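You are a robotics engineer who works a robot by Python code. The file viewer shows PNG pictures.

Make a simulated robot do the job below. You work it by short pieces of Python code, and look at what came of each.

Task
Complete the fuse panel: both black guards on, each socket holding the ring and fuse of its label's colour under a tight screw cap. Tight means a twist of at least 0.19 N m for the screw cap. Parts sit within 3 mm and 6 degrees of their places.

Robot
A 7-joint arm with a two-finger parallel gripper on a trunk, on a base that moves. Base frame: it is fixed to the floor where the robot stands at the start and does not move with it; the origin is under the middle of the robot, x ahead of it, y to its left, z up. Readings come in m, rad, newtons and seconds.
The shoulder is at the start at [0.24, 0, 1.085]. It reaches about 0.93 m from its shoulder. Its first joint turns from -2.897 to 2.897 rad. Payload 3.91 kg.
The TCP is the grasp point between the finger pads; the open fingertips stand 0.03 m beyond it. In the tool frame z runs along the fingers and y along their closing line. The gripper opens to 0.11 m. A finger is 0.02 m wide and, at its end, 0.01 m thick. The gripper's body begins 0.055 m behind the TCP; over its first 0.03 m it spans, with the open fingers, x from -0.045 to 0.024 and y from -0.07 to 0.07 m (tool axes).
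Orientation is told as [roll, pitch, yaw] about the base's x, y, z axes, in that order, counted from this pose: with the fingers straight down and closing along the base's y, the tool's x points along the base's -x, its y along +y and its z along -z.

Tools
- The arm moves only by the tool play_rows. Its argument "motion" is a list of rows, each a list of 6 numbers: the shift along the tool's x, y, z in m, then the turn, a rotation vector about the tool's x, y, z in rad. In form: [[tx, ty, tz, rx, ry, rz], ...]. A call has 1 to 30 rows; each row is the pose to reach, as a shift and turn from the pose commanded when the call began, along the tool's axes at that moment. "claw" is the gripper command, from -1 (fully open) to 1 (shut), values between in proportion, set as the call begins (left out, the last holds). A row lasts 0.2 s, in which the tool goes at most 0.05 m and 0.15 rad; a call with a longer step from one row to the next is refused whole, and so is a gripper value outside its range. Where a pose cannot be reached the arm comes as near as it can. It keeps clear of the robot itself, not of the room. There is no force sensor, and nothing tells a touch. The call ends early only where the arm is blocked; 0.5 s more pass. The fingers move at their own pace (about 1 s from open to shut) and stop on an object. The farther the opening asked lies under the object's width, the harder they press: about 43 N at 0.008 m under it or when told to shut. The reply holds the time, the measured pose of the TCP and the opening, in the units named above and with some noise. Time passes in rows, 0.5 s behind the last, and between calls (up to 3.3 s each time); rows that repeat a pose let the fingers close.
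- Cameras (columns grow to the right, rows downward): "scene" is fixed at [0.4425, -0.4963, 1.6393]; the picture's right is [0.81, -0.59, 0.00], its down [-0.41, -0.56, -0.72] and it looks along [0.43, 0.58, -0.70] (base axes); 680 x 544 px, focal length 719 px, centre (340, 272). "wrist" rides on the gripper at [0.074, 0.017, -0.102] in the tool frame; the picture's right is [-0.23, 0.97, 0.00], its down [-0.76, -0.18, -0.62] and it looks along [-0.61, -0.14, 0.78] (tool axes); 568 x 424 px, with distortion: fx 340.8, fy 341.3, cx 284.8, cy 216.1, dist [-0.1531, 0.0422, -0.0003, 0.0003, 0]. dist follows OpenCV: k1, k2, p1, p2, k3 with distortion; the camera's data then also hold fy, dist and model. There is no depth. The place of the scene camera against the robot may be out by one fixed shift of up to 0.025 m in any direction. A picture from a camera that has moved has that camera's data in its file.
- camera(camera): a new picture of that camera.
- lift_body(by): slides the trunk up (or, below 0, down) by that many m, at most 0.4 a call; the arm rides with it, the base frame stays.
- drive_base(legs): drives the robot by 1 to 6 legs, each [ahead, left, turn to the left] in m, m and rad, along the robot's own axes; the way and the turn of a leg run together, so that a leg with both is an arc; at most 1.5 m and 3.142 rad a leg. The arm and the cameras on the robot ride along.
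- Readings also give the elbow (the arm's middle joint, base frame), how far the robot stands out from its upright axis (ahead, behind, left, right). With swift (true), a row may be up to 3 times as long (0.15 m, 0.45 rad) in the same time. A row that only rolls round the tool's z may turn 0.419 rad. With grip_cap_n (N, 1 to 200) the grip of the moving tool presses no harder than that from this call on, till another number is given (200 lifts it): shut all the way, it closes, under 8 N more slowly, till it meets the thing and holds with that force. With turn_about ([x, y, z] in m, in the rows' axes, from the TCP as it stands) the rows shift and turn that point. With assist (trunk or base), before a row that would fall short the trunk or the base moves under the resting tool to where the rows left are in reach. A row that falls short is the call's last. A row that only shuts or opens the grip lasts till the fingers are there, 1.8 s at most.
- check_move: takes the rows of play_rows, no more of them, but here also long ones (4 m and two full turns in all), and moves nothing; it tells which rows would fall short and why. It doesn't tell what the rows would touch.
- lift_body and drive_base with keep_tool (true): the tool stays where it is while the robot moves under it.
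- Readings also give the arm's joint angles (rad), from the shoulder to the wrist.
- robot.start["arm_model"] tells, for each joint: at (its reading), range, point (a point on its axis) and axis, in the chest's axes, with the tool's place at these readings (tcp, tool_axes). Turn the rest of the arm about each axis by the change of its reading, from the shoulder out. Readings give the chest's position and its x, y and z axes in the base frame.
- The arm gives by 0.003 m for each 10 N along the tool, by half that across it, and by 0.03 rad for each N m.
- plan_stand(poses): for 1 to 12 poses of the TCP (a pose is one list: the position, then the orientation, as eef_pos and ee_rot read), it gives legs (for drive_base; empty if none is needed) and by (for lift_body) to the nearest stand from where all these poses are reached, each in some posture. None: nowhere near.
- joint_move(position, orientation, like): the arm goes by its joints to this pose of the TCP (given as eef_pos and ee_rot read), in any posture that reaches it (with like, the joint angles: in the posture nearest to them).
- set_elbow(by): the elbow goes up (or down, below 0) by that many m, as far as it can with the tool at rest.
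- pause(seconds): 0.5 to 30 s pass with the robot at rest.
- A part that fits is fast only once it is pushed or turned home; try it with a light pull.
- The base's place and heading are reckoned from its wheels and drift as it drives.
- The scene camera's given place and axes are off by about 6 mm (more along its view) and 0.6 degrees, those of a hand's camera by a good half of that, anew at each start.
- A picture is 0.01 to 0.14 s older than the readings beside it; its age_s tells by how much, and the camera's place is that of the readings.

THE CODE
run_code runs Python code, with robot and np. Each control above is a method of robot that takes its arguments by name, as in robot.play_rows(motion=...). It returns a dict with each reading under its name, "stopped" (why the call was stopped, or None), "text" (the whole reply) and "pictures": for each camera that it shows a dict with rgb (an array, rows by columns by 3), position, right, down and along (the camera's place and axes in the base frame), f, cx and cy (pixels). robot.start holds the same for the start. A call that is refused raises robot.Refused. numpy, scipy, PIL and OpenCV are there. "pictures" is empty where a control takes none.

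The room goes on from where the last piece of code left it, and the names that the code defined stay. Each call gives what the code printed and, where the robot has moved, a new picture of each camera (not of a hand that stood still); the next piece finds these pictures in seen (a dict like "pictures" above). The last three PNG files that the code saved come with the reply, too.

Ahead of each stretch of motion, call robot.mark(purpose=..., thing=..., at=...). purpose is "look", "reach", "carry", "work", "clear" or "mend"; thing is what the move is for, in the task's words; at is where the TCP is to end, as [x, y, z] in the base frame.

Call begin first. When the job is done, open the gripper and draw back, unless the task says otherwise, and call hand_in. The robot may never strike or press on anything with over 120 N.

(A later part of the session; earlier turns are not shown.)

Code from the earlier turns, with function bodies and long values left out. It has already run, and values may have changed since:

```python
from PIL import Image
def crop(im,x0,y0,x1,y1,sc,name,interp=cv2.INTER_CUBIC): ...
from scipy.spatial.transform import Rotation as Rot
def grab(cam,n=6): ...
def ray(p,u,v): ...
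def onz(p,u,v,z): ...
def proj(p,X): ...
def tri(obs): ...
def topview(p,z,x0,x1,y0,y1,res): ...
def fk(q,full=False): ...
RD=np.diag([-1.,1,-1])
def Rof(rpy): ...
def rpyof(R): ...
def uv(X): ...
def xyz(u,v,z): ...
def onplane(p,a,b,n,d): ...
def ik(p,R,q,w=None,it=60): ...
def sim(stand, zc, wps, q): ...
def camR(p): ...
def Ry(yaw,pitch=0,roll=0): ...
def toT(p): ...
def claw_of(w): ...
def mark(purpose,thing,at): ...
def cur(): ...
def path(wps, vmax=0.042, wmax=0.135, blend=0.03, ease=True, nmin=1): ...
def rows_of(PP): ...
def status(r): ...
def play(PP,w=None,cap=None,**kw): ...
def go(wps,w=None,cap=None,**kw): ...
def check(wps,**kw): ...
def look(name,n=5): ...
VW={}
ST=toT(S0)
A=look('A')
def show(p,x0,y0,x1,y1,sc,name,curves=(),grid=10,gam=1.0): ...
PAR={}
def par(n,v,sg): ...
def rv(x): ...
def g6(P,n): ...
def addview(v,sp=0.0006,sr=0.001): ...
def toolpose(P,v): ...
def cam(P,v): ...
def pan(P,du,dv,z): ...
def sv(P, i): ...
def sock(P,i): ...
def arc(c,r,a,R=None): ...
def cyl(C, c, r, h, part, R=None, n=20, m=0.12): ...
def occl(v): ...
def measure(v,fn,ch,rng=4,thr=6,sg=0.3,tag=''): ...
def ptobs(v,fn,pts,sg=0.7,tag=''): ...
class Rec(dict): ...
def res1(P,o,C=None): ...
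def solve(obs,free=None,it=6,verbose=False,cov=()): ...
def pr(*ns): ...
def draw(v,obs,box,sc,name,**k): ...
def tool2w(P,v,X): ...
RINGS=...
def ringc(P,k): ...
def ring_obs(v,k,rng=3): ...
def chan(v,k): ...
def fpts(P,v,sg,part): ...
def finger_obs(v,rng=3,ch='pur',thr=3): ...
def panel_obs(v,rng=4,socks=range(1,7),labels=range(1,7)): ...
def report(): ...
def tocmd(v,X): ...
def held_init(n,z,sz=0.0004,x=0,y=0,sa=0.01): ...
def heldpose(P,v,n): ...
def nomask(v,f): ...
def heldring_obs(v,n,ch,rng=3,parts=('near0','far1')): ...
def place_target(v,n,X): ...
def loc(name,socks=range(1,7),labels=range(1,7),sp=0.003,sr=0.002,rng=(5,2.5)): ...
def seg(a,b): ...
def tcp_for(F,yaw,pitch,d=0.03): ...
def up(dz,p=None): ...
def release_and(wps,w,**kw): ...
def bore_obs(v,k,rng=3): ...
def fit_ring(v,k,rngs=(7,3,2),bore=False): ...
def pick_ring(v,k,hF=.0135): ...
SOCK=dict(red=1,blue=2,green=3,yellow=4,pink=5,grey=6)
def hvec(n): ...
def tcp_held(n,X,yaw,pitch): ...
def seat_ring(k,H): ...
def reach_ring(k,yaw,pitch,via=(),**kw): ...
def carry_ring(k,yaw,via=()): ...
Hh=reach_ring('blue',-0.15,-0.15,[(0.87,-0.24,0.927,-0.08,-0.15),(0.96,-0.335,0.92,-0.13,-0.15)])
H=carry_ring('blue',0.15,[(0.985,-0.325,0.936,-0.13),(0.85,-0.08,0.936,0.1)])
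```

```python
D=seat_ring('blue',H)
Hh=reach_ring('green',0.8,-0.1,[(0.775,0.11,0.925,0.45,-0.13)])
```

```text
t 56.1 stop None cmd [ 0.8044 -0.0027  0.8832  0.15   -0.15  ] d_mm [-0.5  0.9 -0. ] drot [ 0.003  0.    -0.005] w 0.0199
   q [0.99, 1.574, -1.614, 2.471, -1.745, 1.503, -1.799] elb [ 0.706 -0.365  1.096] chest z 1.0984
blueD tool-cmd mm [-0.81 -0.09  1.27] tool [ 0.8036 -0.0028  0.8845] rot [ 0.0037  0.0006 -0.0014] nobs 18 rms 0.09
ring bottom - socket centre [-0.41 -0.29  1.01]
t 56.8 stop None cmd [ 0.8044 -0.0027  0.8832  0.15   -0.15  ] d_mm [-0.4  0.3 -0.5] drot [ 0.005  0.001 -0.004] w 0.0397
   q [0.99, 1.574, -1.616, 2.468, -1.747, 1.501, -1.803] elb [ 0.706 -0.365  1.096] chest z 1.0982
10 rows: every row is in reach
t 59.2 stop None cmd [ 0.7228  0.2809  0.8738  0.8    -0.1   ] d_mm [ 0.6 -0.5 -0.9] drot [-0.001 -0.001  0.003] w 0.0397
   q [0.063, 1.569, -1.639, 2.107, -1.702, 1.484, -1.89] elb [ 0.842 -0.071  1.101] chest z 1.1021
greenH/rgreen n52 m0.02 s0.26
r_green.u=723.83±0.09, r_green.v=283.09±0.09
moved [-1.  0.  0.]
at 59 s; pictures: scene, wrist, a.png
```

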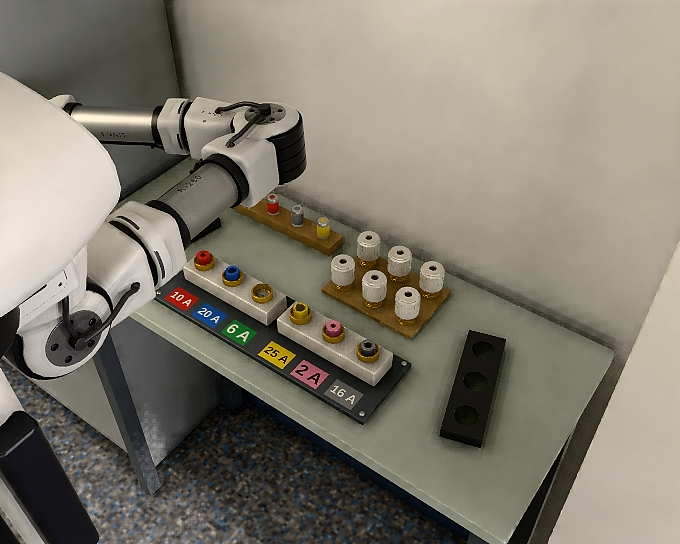

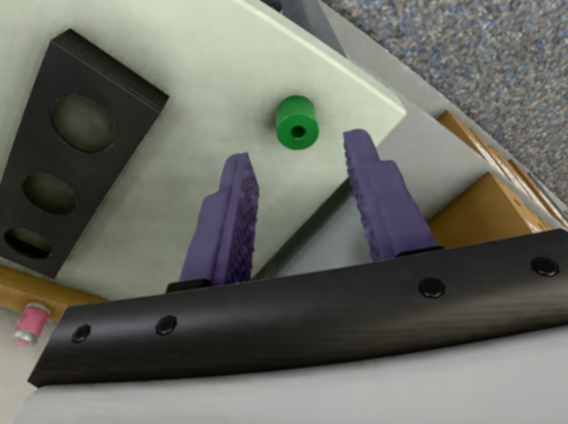

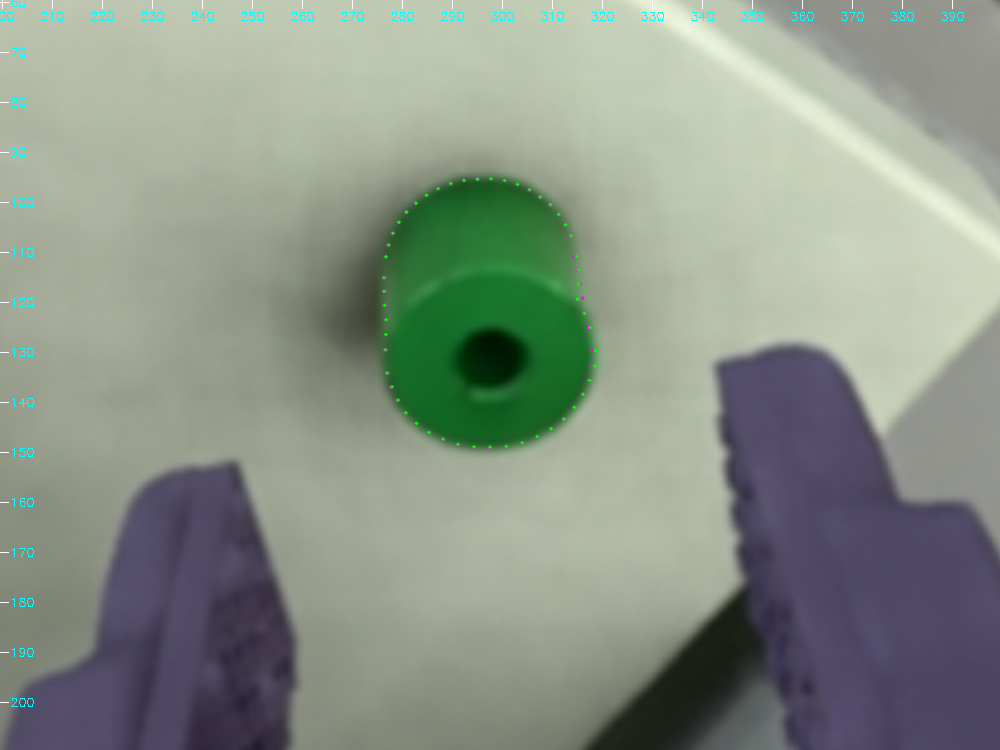

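```python
G=pick_ring(Hh,'green')
H=carry_ring('green',0.2,[(0.765,0.14,0.928,0.55),(0.80,0.0,0.928,0.27)])
```

```text
t 60.2 stop None cmd [ 0.7215  0.2809  0.8443  0.8    -0.1   ] d_mm [ 0.2  1.6 -0.6] drot [0.001 0.001 0.003] w 0.0397
   q [0.058, 1.536, -1.702, 2.1, -1.763, 1.445, -1.881] elb [ 0.842 -0.069  1.086] chest z 1.1021
t 61.8 stop None cmd [ 0.7215  0.2809  0.8443  0.8    -0.1   ] d_mm [ 0.1  1.6 -0.6] drot [0.001 0.001 0.003] w 0.0196
   q [0.058, 1.536, -1.702, 2.1, -1.763, 1.445, -1.881] elb [ 0.842 -0.069  1.086] chest z 1.1021
greenG/held n40 m0.04 s0.23
prior [ 1.36 -0.04 43.43]
hgreen.x=1.08±0.20, hgreen.y=0.05±0.13, hgreen.z=43.50±0.34, hgreen.a=0.46±4.89, hgreen.b=99.99±4.92
t 64.7 stop None cmd [ 0.8047 -0.0622  0.9028  0.2    -0.1   ] d_mm [-0.3  0.3 -1.2] drot [ 0.003 -0.004  0.005] w 0.0195
   q [1.189, 1.58, -1.543, 2.468, -1.632, 1.532, -2.065] elb [ 0.646 -0.401  1.1  ] chest z 1.0976
greenP tool-cmd mm [-0.28 -1.25 -0.53] tool [ 0.8044 -0.0635  0.9022] rot [ 0.002  -0.0031  0.0062] nobs 23 rms 0.09
held residuals px [(20, np.float64(-2.03)), (20, np.float64(2.03))]
delta mm [  0.15   1.14 -17.68]
at 65 s; pictures: scene, wrist, a.png
```

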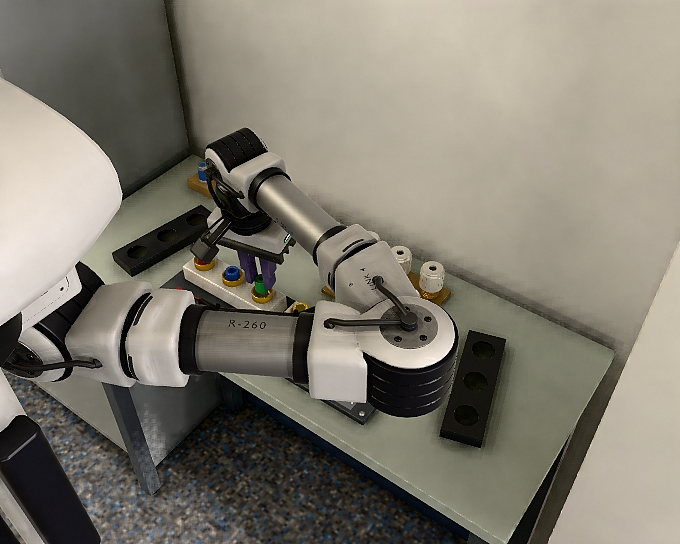

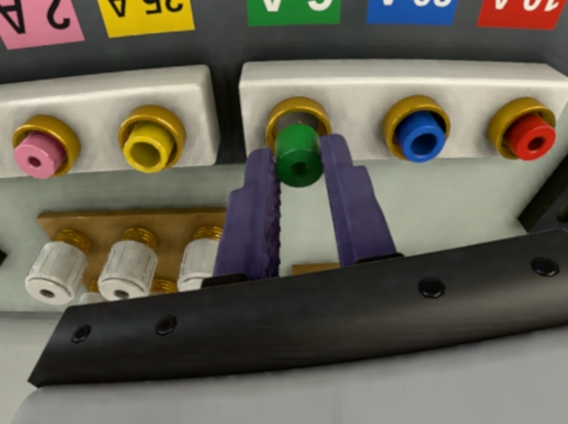

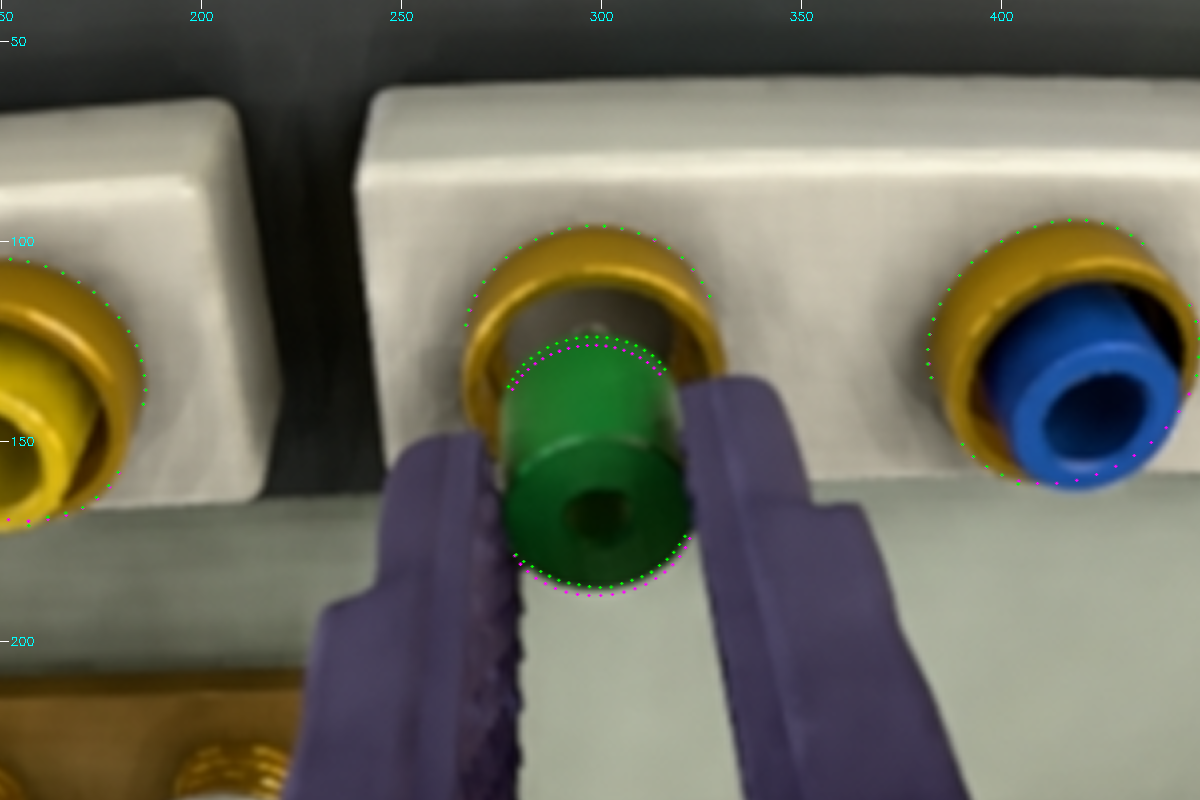

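```python
oh=heldring_obs(H,'hgreen','grn',4); solve(oh,free=lambda m:m in('hgreen.x','hgreen.y'),verbose=True); pr(*['hgreen.'+x for x in 'xyzab'])
H['g']=np.r_[place_target(H,'hgreen',sock(PAR,3)+[0,0,.0008]),cur()[3:]]
CS=cam(PAR,ST)
for n,a,b in(('gL',(137.5,252),(196,219.5)),('gR',(466.5,415.5),(483.5,350.3))):
    a=onz(CS,*a,.821);b=onz(CS,*b,.821);c=(a+b)/2
    par(n+'.u',c[0],.01);par(n+'.v',c[1],.01);par(n+'.a',np.arctan2(b[1]-a[1],b[0]-a[0]),.05)
par('gl',.088,.01);par('gw',.025,.005);par('gh',.02,.005);par('gr',.018,.004)
def gpose(P,n): return np.array([P[n+'.u'],P[n+'.v'],P['zt']]),rv([0,0,P[n+'.a']])
def boxedge(P,c,R,k,top,n=14):
    t=np.linspace(-.9,.9,n); a,b=[(t,-1+0*t),(1+0*t,t),(-t,1+0*t),(-1+0*t,-t)][k]
    return c+np.stack([a*P['gl'],b*P['gw'],0*a+(P['gh'] if top else 0)],-1)@R.T
def guard_obs(v,pose,rng=4,holes=True,tag='g',thr=3,sides=range(4)):
    C=cam(PAR,v); c,R=pose(PAR); d=R.T@(C['position']-c); o=[]
    for k in sides:
        near=[-d[1]>PAR['gw'],d[0]>PAR['gl'],d[1]>PAR['gw'],-d[0]>PAR['gl']][k]
        o.append(measure(v,lambda P,C,k=k,near=near:boxedge(P,*pose(P),k,not near),'dark',rng,thr,sg=.5,tag=tag+('bot' if near else 'top')))
    if holes:
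        for j in(-1,0,1):
            def f(P,C,j=j):
                c,R=pose(P); return cyl(C,c+R[:,0]*j*P['pitch'],P['gr'],P['gh'],'near1',R,m=.4)
            o.append(measure(v,f,'lum',rng,thr*.6,sg=.5,tag=tag+'hole'))
    return [x for x in o if x]
GV={'gL':['S','A','greenH','redP','blueP','yellowH','greenG'],'gR':['S','B','pinkP','greyP','redH','blueH','pinkH']}
for rng in(8,4,2.5):
    OG=sum([guard_obs(VW[vn],lambda P,n=n:gpose(P,n),rng) for n in GV for vn in GV[n]],[])
    solve(OG,free=lambda n:n.startswith('g') and not n.startswith(('gap','green','grey')),verbose=rng<3)
pr('gl','gw','gh','gr','gL.u','gL.v','gL.a','gR.u','gR.v','gR.a')
draw(VW['greenH'],OG,(0,10,200,300),4,'a.png',gam=.6,grid=20);draw(VW['redH'],OG,(380,80,568,250),6,'b.png',gam=.6);draw(A,OG,(370,0,520,170),6,'c.png',gam=.6)
```

```text
greenP/held n40 m0.19 s0.27
hgreen.x=2.21±0.09, hgreen.y=0.24±0.13, hgreen.z=43.50±0.34, hgreen.a=0.46±4.89, hgreen.b=99.99±4.92
delta mm [  1.28   1.18 -17.57]
S/gbot n42 m-0.40 s0.28; S/gtop n65 m0.14 s0.17; S/ghole n47 m-0.30 s1.04; A/gbot n10 m0.05 s0.03; A/gtop n13 m0.02 s0.07; A/ghole n21 m0.07 s0.26; greenH/gtop n31 m0.09 s0.46; greenH/gbot n14 m-0.87 s0.07; greenH/ghole n39 m-0.30 s0.40; redP/gbot n14 m-0.33 s0.06; redP/gtop n9 m0.34 s0.04; redP/ghole n38 m-0.05 s0.16; blueP/gbot n11 m-0.46 s0.05; blueP/gtop n18 m0.10 s0.05; blueP/ghole n24 m0.15 s0.18; yellowH/gtop n7 m0.03 s0.87; greenG/gtop n20 m0.29 s0.43; greenG/gbot n14 m0.17 s0.10; greenG/ghole n28 m0.88 s0.44; B/gtop n19 m-0.14 s0.11; B/gbot n5 m-0.18 s0.16; pinkP/gtop n18 m-0.10 s0.05; pinkP/gbot n11 m-0.31 s0.13; pinkP/ghole n2 m-0.69 s0.05; greyP/gtop n12 m0.17 s0.10; greyP/gbot n23 m0.38 s0.75; redH/gtop n4 m-0.30 s0.03; redH/gbot n18 m0.40 s0.14; redH/ghole n21 m0.29 s0.61; blueH/gtop n18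 m-0.02 s0.12; pinkH/gbot n16 m-0.96 s0.39
gl=92.01±0.05, gw=28.09±0.06, gh=17.23±0.10, gr=16.72±0.08, gL.u=836.74±0.07, gL.v=179.40±0.05, gL.a=-162.84±0.97, gR.u=873.06±0.07, gR.v=-394.20±0.07, gR.a=300.24±1.18
at 65 s; pictures: a.png, b.png, c.png
```

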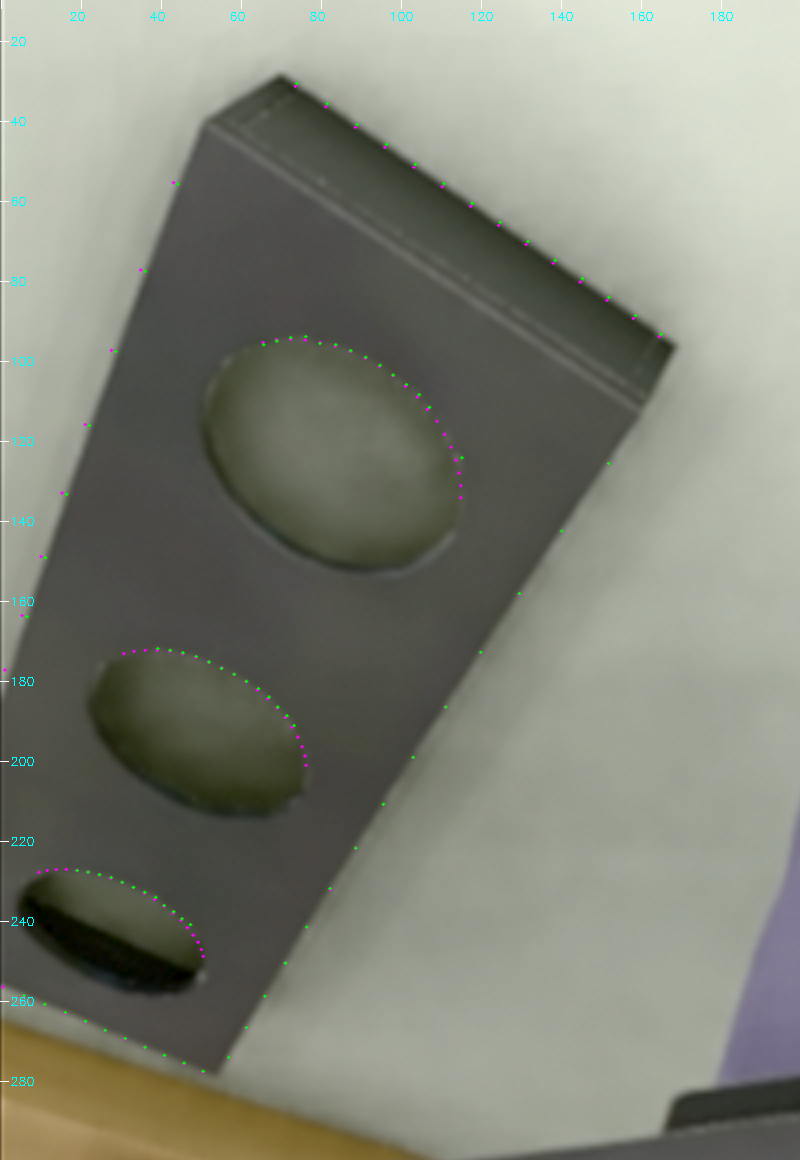

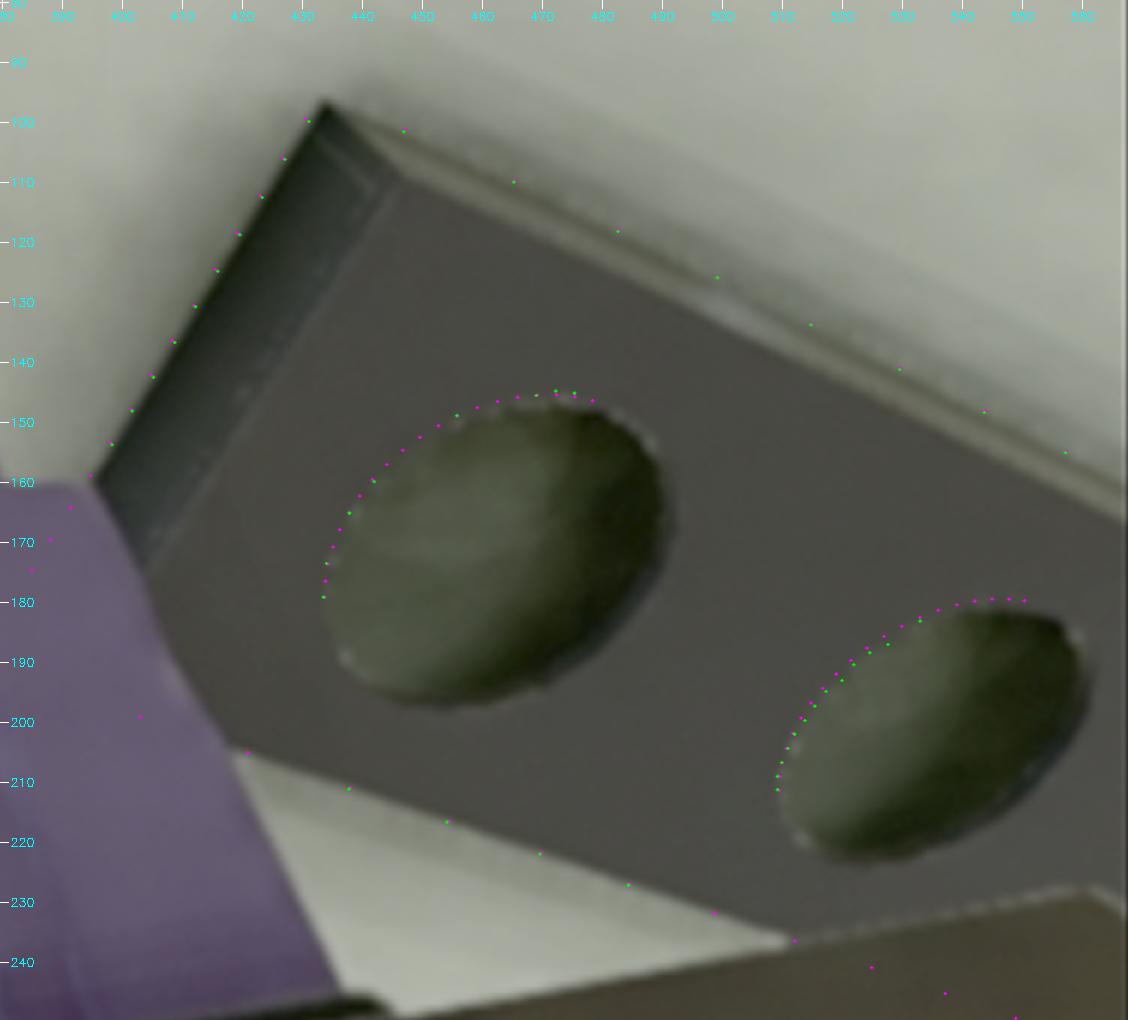

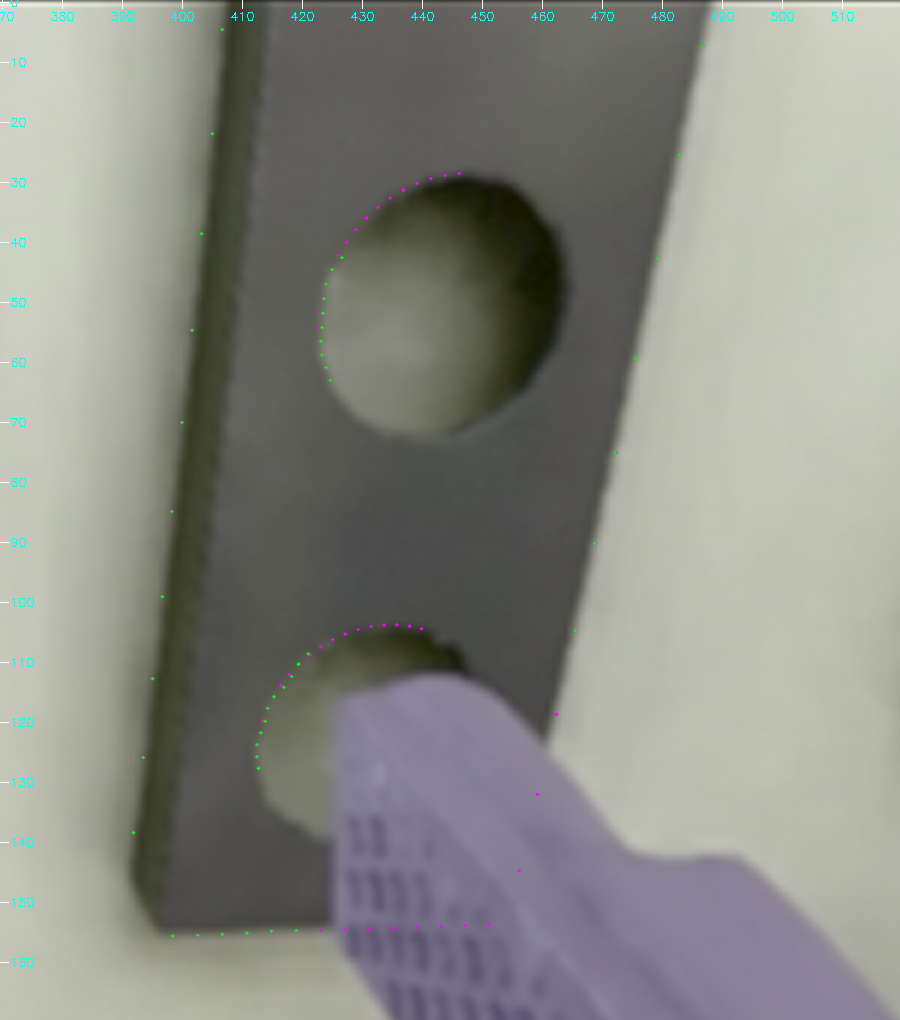

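```python
D=seat_ring('green',H)
c,R=gpose(PAR,'gL'); hv=np.r_[c+[0,0,.068],PAR['gL.a'],0]
wp=[up(0.035),(0.82,0.06,0.925,0.0,-0.03),up(0.035,hv),hv]; check(wp)
mark('reach','black guard',c+[0,0,.034]); go(wp,w=0.078)
v=look('gLH'); addview(v)
for rng in(4,2.5):
    o=guard_obs(v,lambda P:gpose(P,'gL'),rng); op=panel_obs(v,rng)
    solve(op,free=lambda n:n.startswith('gLH.')); solve(o,free=lambda n:n.startswith('gL.'),verbose=rng<3)
pr('gL.u','gL.v','gL.a'); print(g6(PAR,'gLH')*1e3)
draw(v,o+op,(0,0,568,300),2.5,'a.png',gam=.7,grid=50)
```

```text
t 65.6 stop None cmd [ 0.806  -0.0611  0.8842  0.2    -0.1   ] d_mm [ 0.  -1.1  2. ] drot [ 0.001 -0.003  0.006] w 0.0195
   q [1.18, 1.564, -1.597, 2.463, -1.684, 1.513, -2.061] elb [ 0.651 -0.4    1.096] chest z 1.0978
greenD tool-cmd mm [-0.62 -1.1   1.53] tool [ 0.8054 -0.0622  0.8857] rot [ 0.0007 -0.0023  0.0062] nobs 22 rms 0.11
ring bottom - socket centre [-0.38  0.09  1.86]
t 66.5 stop None cmd [ 0.806  -0.0611  0.8842  0.2    -0.1   ] d_mm [ 0.5  0.5 -1.2] drot [-0.     0.001  0.001] w 0.0395
   q [1.176, 1.562, -1.602, 2.461, -1.688, 1.513, -2.053] elb [ 0.651 -0.398  1.092] chest z 1.0975
9 rows: every row is in reach
t 68.8 stop None cmd [ 0.8367  0.1794  0.869  -0.1628  0.    ] d_mm [-1.   1.1  0. ] drot [-0.001  0.    -0.   ] w 0.0776
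   q [0.374, 1.566, -1.632, 2.018, -1.6, 1.52, -1.332] elb [ 0.827 -0.181  1.094] chest z 1.0989
gLH/gtop n25 m0.40 s0.13; gLH/ghole n9 m-0.06 s0.79
gL.u=839.62±0.15, gL.v=178.67±0.10, gL.a=-163.91±2.18
[-0.02034 -0.31221  0.24243 -0.26617  0.42873  0.50785]
at 69 s; pictures: scene, wrist, a.png
```

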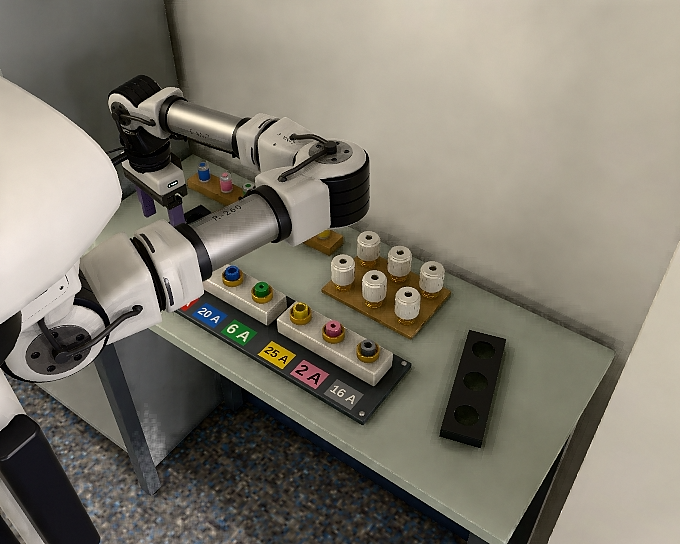

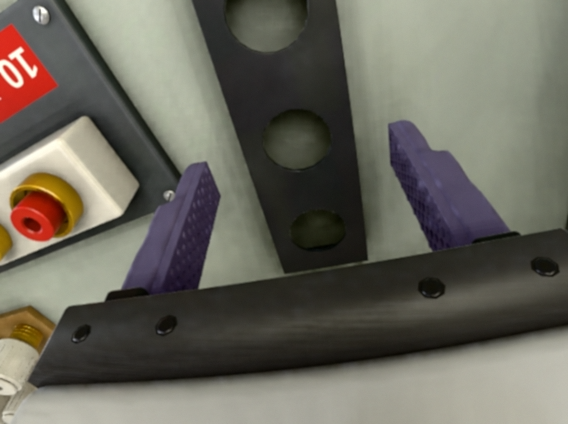

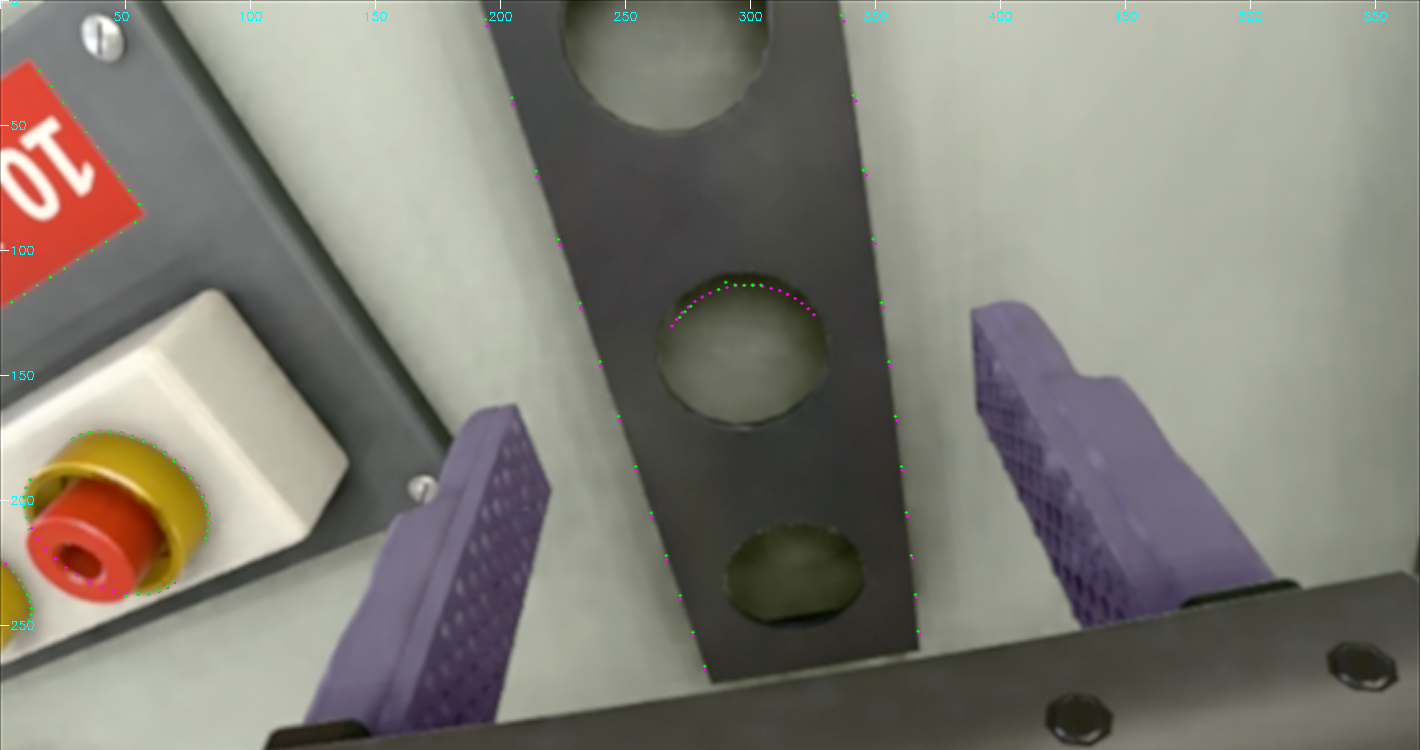

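```python
_chan2=chan
def chan(v,k):
    if k=='npur': return -_chan2(v,'pur')
    return _chan2(v,k)
def hole_obs(v,pose,rng=3,ch='npur',thr=1.2,js=(-1,0,1),part='all1'):
    o=[]
    for j in js:
        def f(P,C,j=j):
            c,R=pose(P); return cyl(C,c+R[:,0]*j*P['pitch'],P['gr'],P['gh'],part,R,n=36)
        o.append(measure(v,f,ch,rng,thr,sg=.5,tag='hole%d'%j))
    return [x for x in o if x]
PAR['gL.u']=.8367
for rng in(4,2.5):
    o=guard_obs(v,lambda P:gpose(P,'gL'),rng,holes=False)+hole_obs(v,lambda P:gpose(P,'gL'),rng)
    solve(o,free=lambda n:n.startswith('gL.'),verbose=rng<3)
pr('gL.u','gL.v','gL.a')
draw(v,o,(170,0,400,290),3.5,'a.png',gam=.7,grid=50)
g=np.r_[tocmd(v,gpose(PAR,'gL')[0]+[0,0,.034]),PAR['gL.a'],0]; print(g)
assert np.linalg.norm((g-cur())[:2])<.003
go([g]); r=play([cur()],w=0.0,cap=25)
G=look('gLG'); addview(G)
show(G,120,0,470,290,3.5,'b.png',gam=.7,grid=50)
```

```text
gLH/gtop n24 m0.46 s0.24; gLH/hole-1 n20 m0.17 s0.45; gLH/hole0 n36 m0.46 s0.67; gLH/hole1 n29 m0.54 s0.55
gL.u=836.93±0.12, gL.v=178.97±0.08, gL.a=-162.50±1.59
[ 0.83723  0.17897  0.83462 -0.1625   0.     ]
t 69.8 stop None cmd [ 0.8372  0.179   0.8346 -0.1625  0.    ] d_mm [ 0.5 -0.7 -0.4] drot [-0.001  0.     0.001] w 0.0776
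   q [0.374, 1.527, -1.698, 2.005, -1.663, 1.475, -1.34] elb [ 0.826 -0.179  1.078] chest z 1.0989
t 71.4 stop None cmd [ 0.8372  0.179   0.8346 -0.1625  0.    ] d_mm [ 0.5 -0.8 -0.5] drot [-0.001  0.     0.001] w 0.0553
   q [0.375, 1.527, -1.698, 2.005, -1.665, 1.475, -1.34] elb [ 0.826 -0.179  1.078] chest z 1.0989
at 71 s; pictures: scene, wrist, a.png, b.png
```

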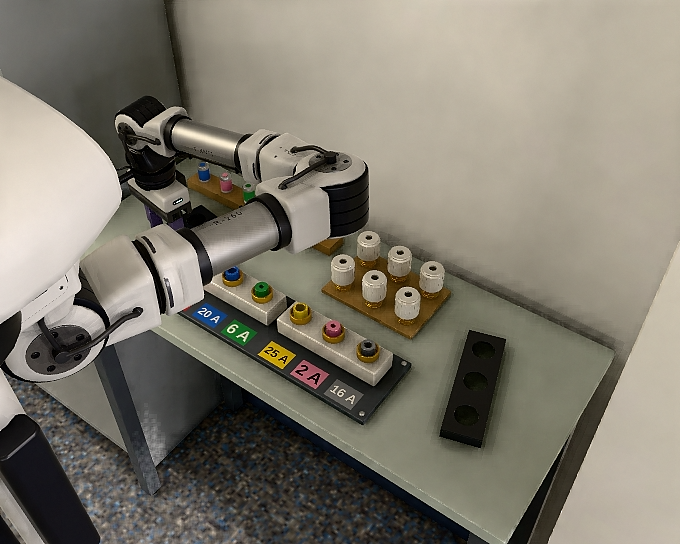

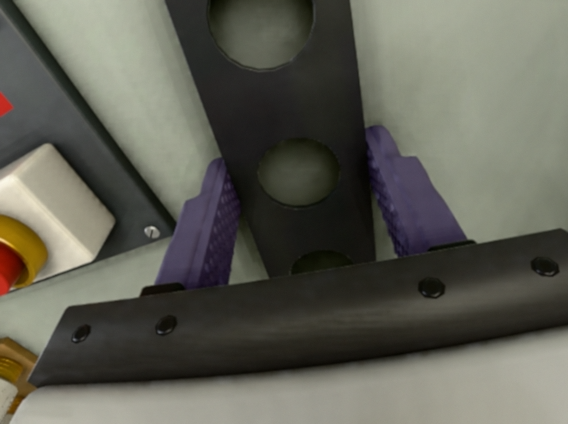

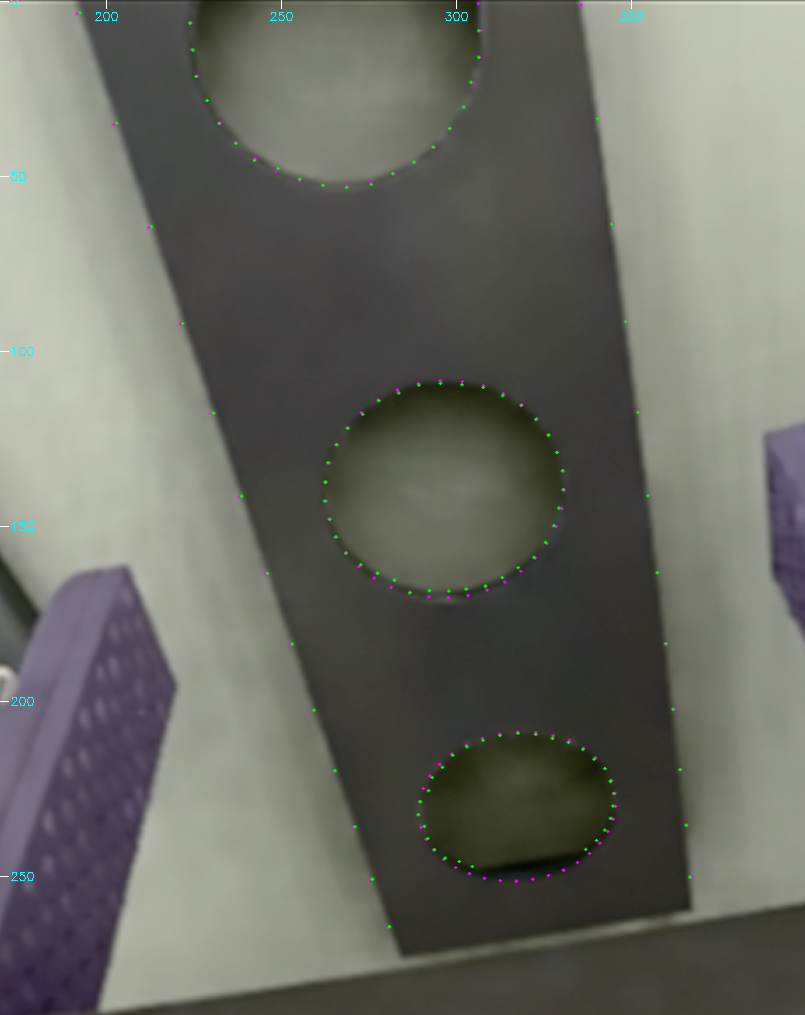

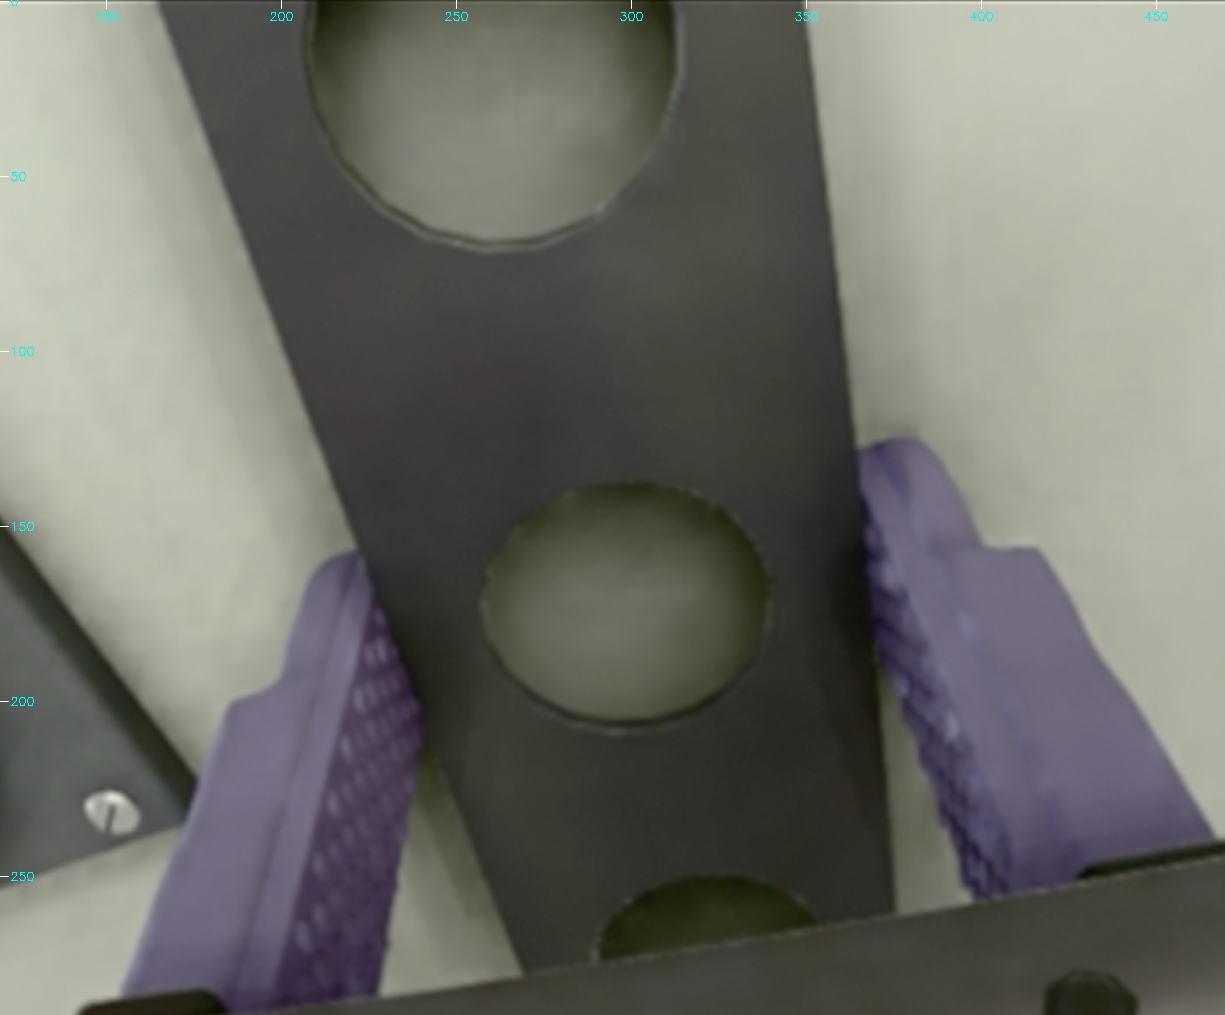

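```python
par('gt',.002,.001)
def heldg(P,v,n):
    t,R=toolpose(P,v); return t+R@np.array([P[n+'.x'],P[n+'.y'],P[n+'.z']]),R@rv([P[n+'.a'],P[n+'.b'],P[n+'.c']])@RD
def hole_obs(v,pose,rng=3,chn='npur',chf='lum',js=(-1,0,1),thr=1.2):
    o=[]
    for j in js:
        def f(P,C,j=j):
            c,R=pose(P); return cyl(C,c+R[:,0]*j*P['pitch'],P['gr'],P['gh'],'near1',R,n=20,m=.1)
        def f2(P,C,j=j):
            c,R=pose(P); return cyl(C,c+R[:,0]*j*P['pitch'],P['gr'],P['gh']-P['gt'],'far1',R,n=24,m=.15)
        if chn: o.append(measure(v,f,chn,rng,thr,sg=.5,tag='hn%d'%j))
        if chf and j<1: o.append(measure(v,f2,chf,rng,3,sg=.4,tag='hf%d'%j))
    return [x for x in o if x]
def fit_heldg(G,n,gn,v):
    for i in range(3): par(G['name']+'.%d'%i,(toolpose(PAR,v)[0]-v['cmd'][:3]+G['cmd'][:3]-G['t0'])[i],.0004)
    t,R=toolpose(PAR,G); c0,R0=gpose(PAR,gn); c=R.T@(c0-t); a=Rot.from_matrix(R.T@R0@RD).as_rotvec()
    held_init(n,c[2],x=c[0]); par(n+'.a',a[0],.002); par(n+'.b',a[1],.002); par(n+'.c',0,.01)
    print('prior',c*1e3,a)
    for rng in(4,2.5):
        pose=lambda P:heldg(P,G,n)
        o=guard_obs(G,pose,rng,holes=False,sides=(0,2))+hole_obs(G,pose,rng)
        o2=guard_obs(v,lambda P:gpose(P,gn),rng,holes=False)+hole_obs(v,lambda P:gpose(P,gn),rng)
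        solve(o+o2,free=lambda m:m.startswith((n+'.',gn+'.')) or m in('gr','gt','gw','gh'),verbose=rng<3)
    pr(*[n+'.'+x for x in 'xyzabc']); pr('gr','gt','gw','gh',gn+'.u',gn+'.v',gn+'.a'); return o
par('gh',.0172,.0004);par('gw',.028,.0002)
o=fit_heldg(G,'hgL','gL',v); draw(G,o,(150,0,450,290),3.5,'a.png',gam=.7,grid=50)
par('bl',.088,.005);par('bw',.0245,.003)
def block_obs(v,i,rng=4):
    C=cam(PAR,v); o=[]
    def f(P,C,k,near):
        t=np.linspace(-.8,.8,12); a,b=[(t,-1+0*t),(1+0*t,t),(-t,1+0*t),(-1+0*t,-t)][k]
        return pan(P,a*P['bw'],sv(P,i)+b*P['bl'],P['zp'] if near else P['zb']-.0005)
    d=C['position']-sock(PAR,i)
    for k in range(4):
        near=[-d[1]>PAR['bl'],d[0]>PAR['bw'],d[1]>PAR['bl'],-d[0]>PAR['bw']][k]
        o.append(measure(v,lambda P,C,k=k,near=near:f(P,C,k,near),'lum',rng,8,sg=.5,tag='blk%d%d'%(k,near)))
    return [x for x in o if x]
for rng in(6,3):
    ob=sum([block_obs(VW[n],i,rng) for n in('A','B','pinkP','redP','blueP','greenP','yellowP') for i in(2,5)],[])
    solve(ob,free=lambda n:n in('bl','bw'))
pr('bl','bw'); draw(VW['greenP'],ob,(0,0,568,220),2.5,'b.png',grid=50)
```

```text
prior [-0.00707  0.04221 33.99997] [-0.00124 -0.00021  0.00174]
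gLG/gtop n14 m0.04 s0.22; gLG/hf-1 n13 m-0.09 s0.84; gLG/hn0 n20 m-0.05 s0.49; gLG/hf0 n18 m0.02 s0.50; gLG/hn1 n14 m0.13 s0.35; gLH/gtop n24 m-0.00 s0.12; gLH/hf-1 n13 m-0.15 s0.56; gLH/hn0 n20 m0.14 s0.33; gLH/hf0 n17 m0.05 s0.11; gLH/hn1 n20 m0.15 s0.34
hgL.x=1.17±0.14, hgL.y=0.09±0.07, hgL.z=33.82±0.25, hgL.a=-1.45±1.97, hgL.b=-0.60±1.81, hgL.c=2.39±1.45
gr=16.72±0.07, gt=2.44±0.33, gw=27.81±0.07, gh=17.53±0.26, gL.u=837.06±0.13, gL.v=179.05±0.07, gL.a=-163.53±1.48
bl=87.23±0.04, bw=23.25±0.04
at 71 s; pictures: a.png, b.png
```

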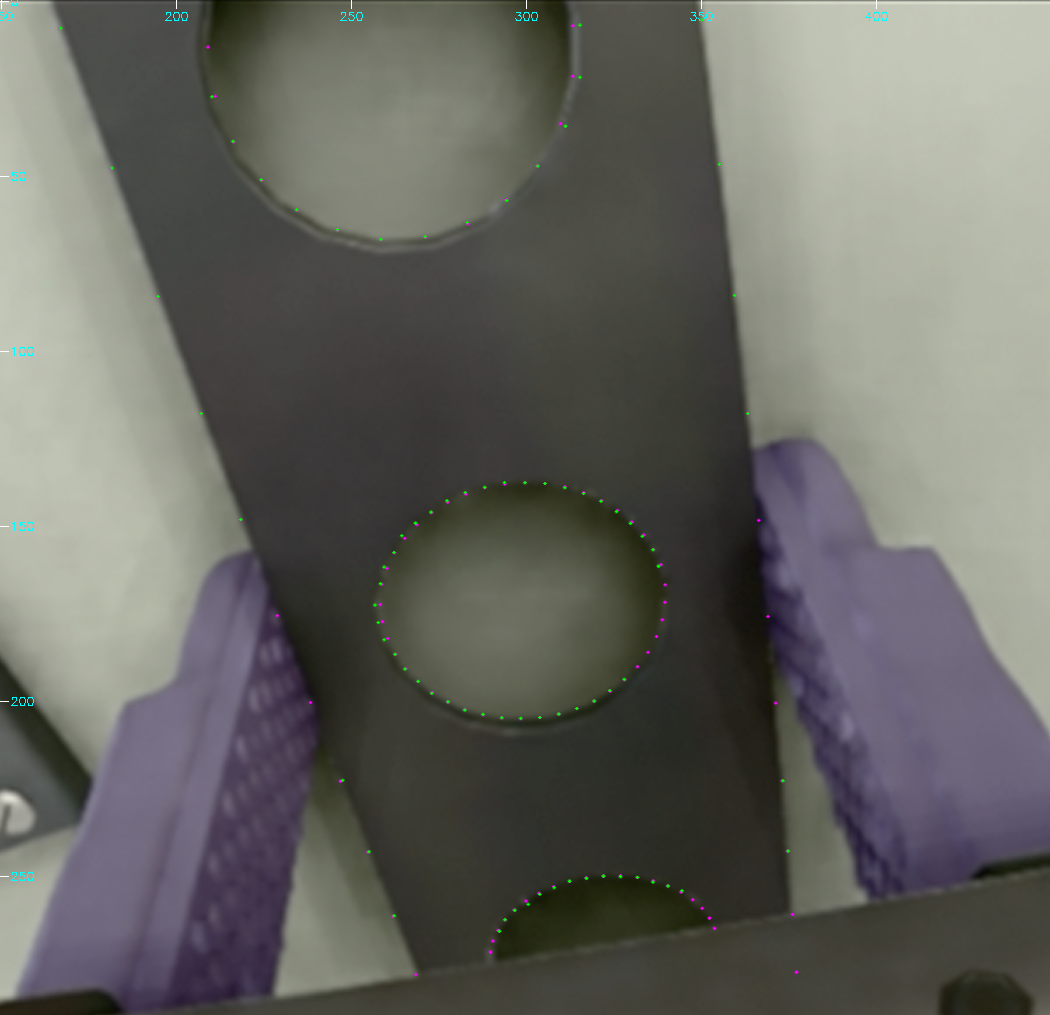

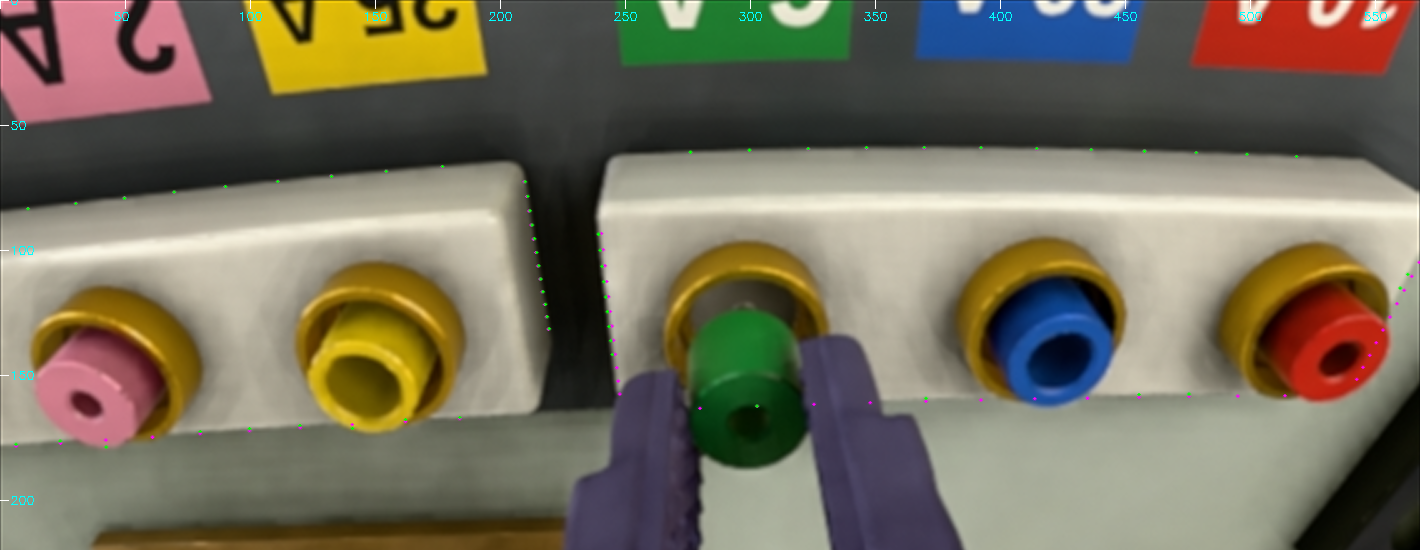

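```python
def carry_guard(n,i,via,name):
    yaw=PAR['pa']-np.pi/2+PAR[n+'.c']
    hv=tcp_held(n,sock(PAR,i)+[0,0,.006],yaw,0.)
    wp=via+[up(.036,hv),hv]; check(wp)
    mark('carry','black guard',up(-.021,hv)); go(wp,blend=.022)
    v=look(name); addview(v,sp=.001,sr=.0015); return v
def loc_guard(v,n,i,socks):
    for rng in(4,2.5):
        o=[x for x in panel_obs(v,rng,socks)]
        solve(o,free=lambda m:m.startswith(v['name']+'.'),verbose=rng<3)
    return o
p=cur()
H=carry_guard('hgL',2,[up(.075),(0.82,0.08,0.915,-1.0)],'gLP')
C=cam(PAR,H)
o=panel_obs(H,4,())+guard_obs(H,lambda P:heldg(P,H,'hgL'),3,holes=False,sides=(0,2))
draw(H,o,(0,0,568,300),2.5,'a.png',gam=.7,grid=50)
```

```text
14 rows: every row is in reach
t 74.5 stop None cmd [ 0.8075 -0.0028  0.8802 -1.5623  0.    ] d_mm [-0.5 -0.   9.7] drot [ 0.003 -0.005  0.   ] w 0.0006
   q [0.948, 1.614, -1.604, 2.365, -1.566, 1.515, -0.162] elb [ 0.719 -0.351  1.112] chest z 1.0996
at 75 s; pictures: scene, wrist, a.png
```

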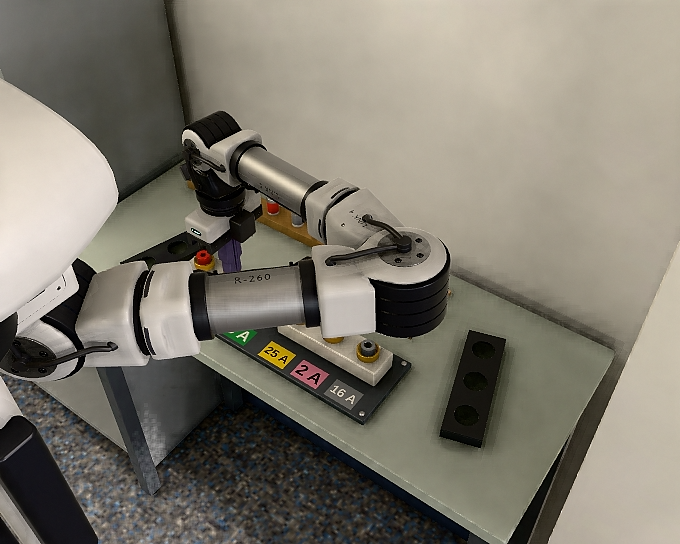

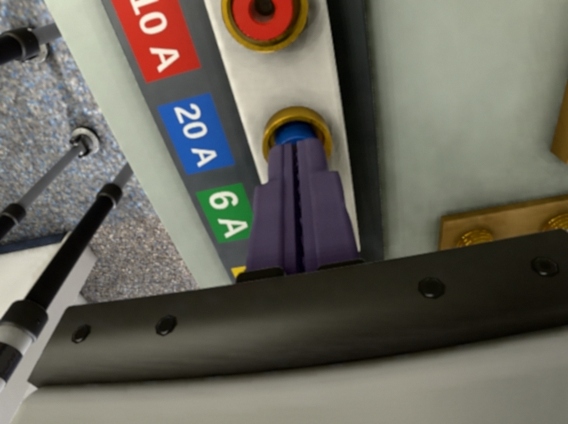

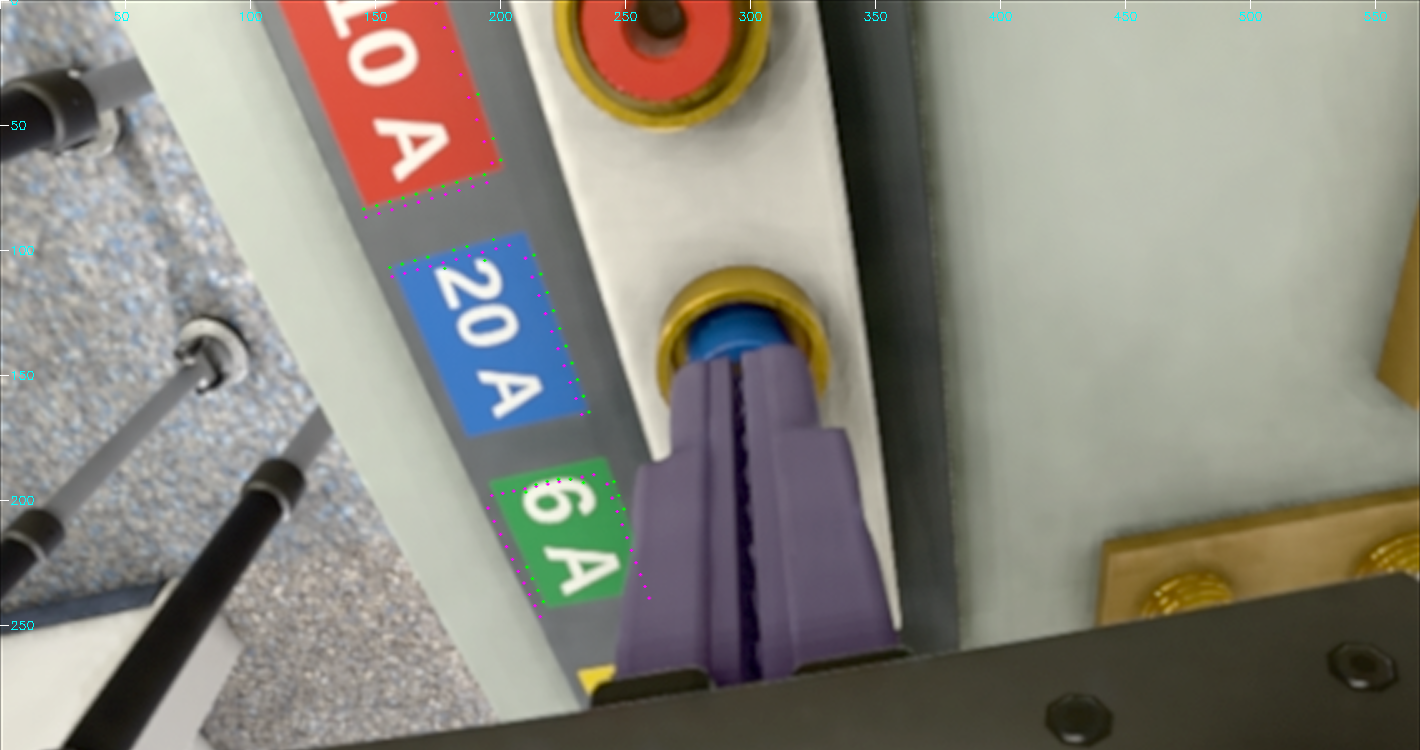

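```python
mark('mend','black guard',up(.045))
play([up(.02),up(.045)],w=0.078)
Sx=toT(grab('scene',6)); Sx.pop('all'); Sx.update(scene=True,name='S')
v=look('m1'); addview(v)
CS=cam(PAR,ST); c,R=gpose(PAR,'gL')
cs=[proj(CS,boxedge(PAR,c,R,k,True)) for k in range(4)]
a=show(Sx,100,170,280,300,4,None,cs,gam=.6); b=show(ST,100,170,280,300,4,None,cs,gam=.6)
Image.fromarray(np.hstack([a,b])).save('a.png')
```

```text
t 75.7 stop None cmd [ 0.8075 -0.0028  0.9252 -1.5623  0.    ] d_mm [ 0.1 -0.  -0.4] drot [ 0.001 -0.003 -0.004] w 0.0779
   q [0.953, 1.646, -1.501, 2.365, -1.468, 1.564, -0.161] elb [ 0.719 -0.356  1.127] chest z 1.0989
at 76 s; pictures: scene, wrist, a.png
```

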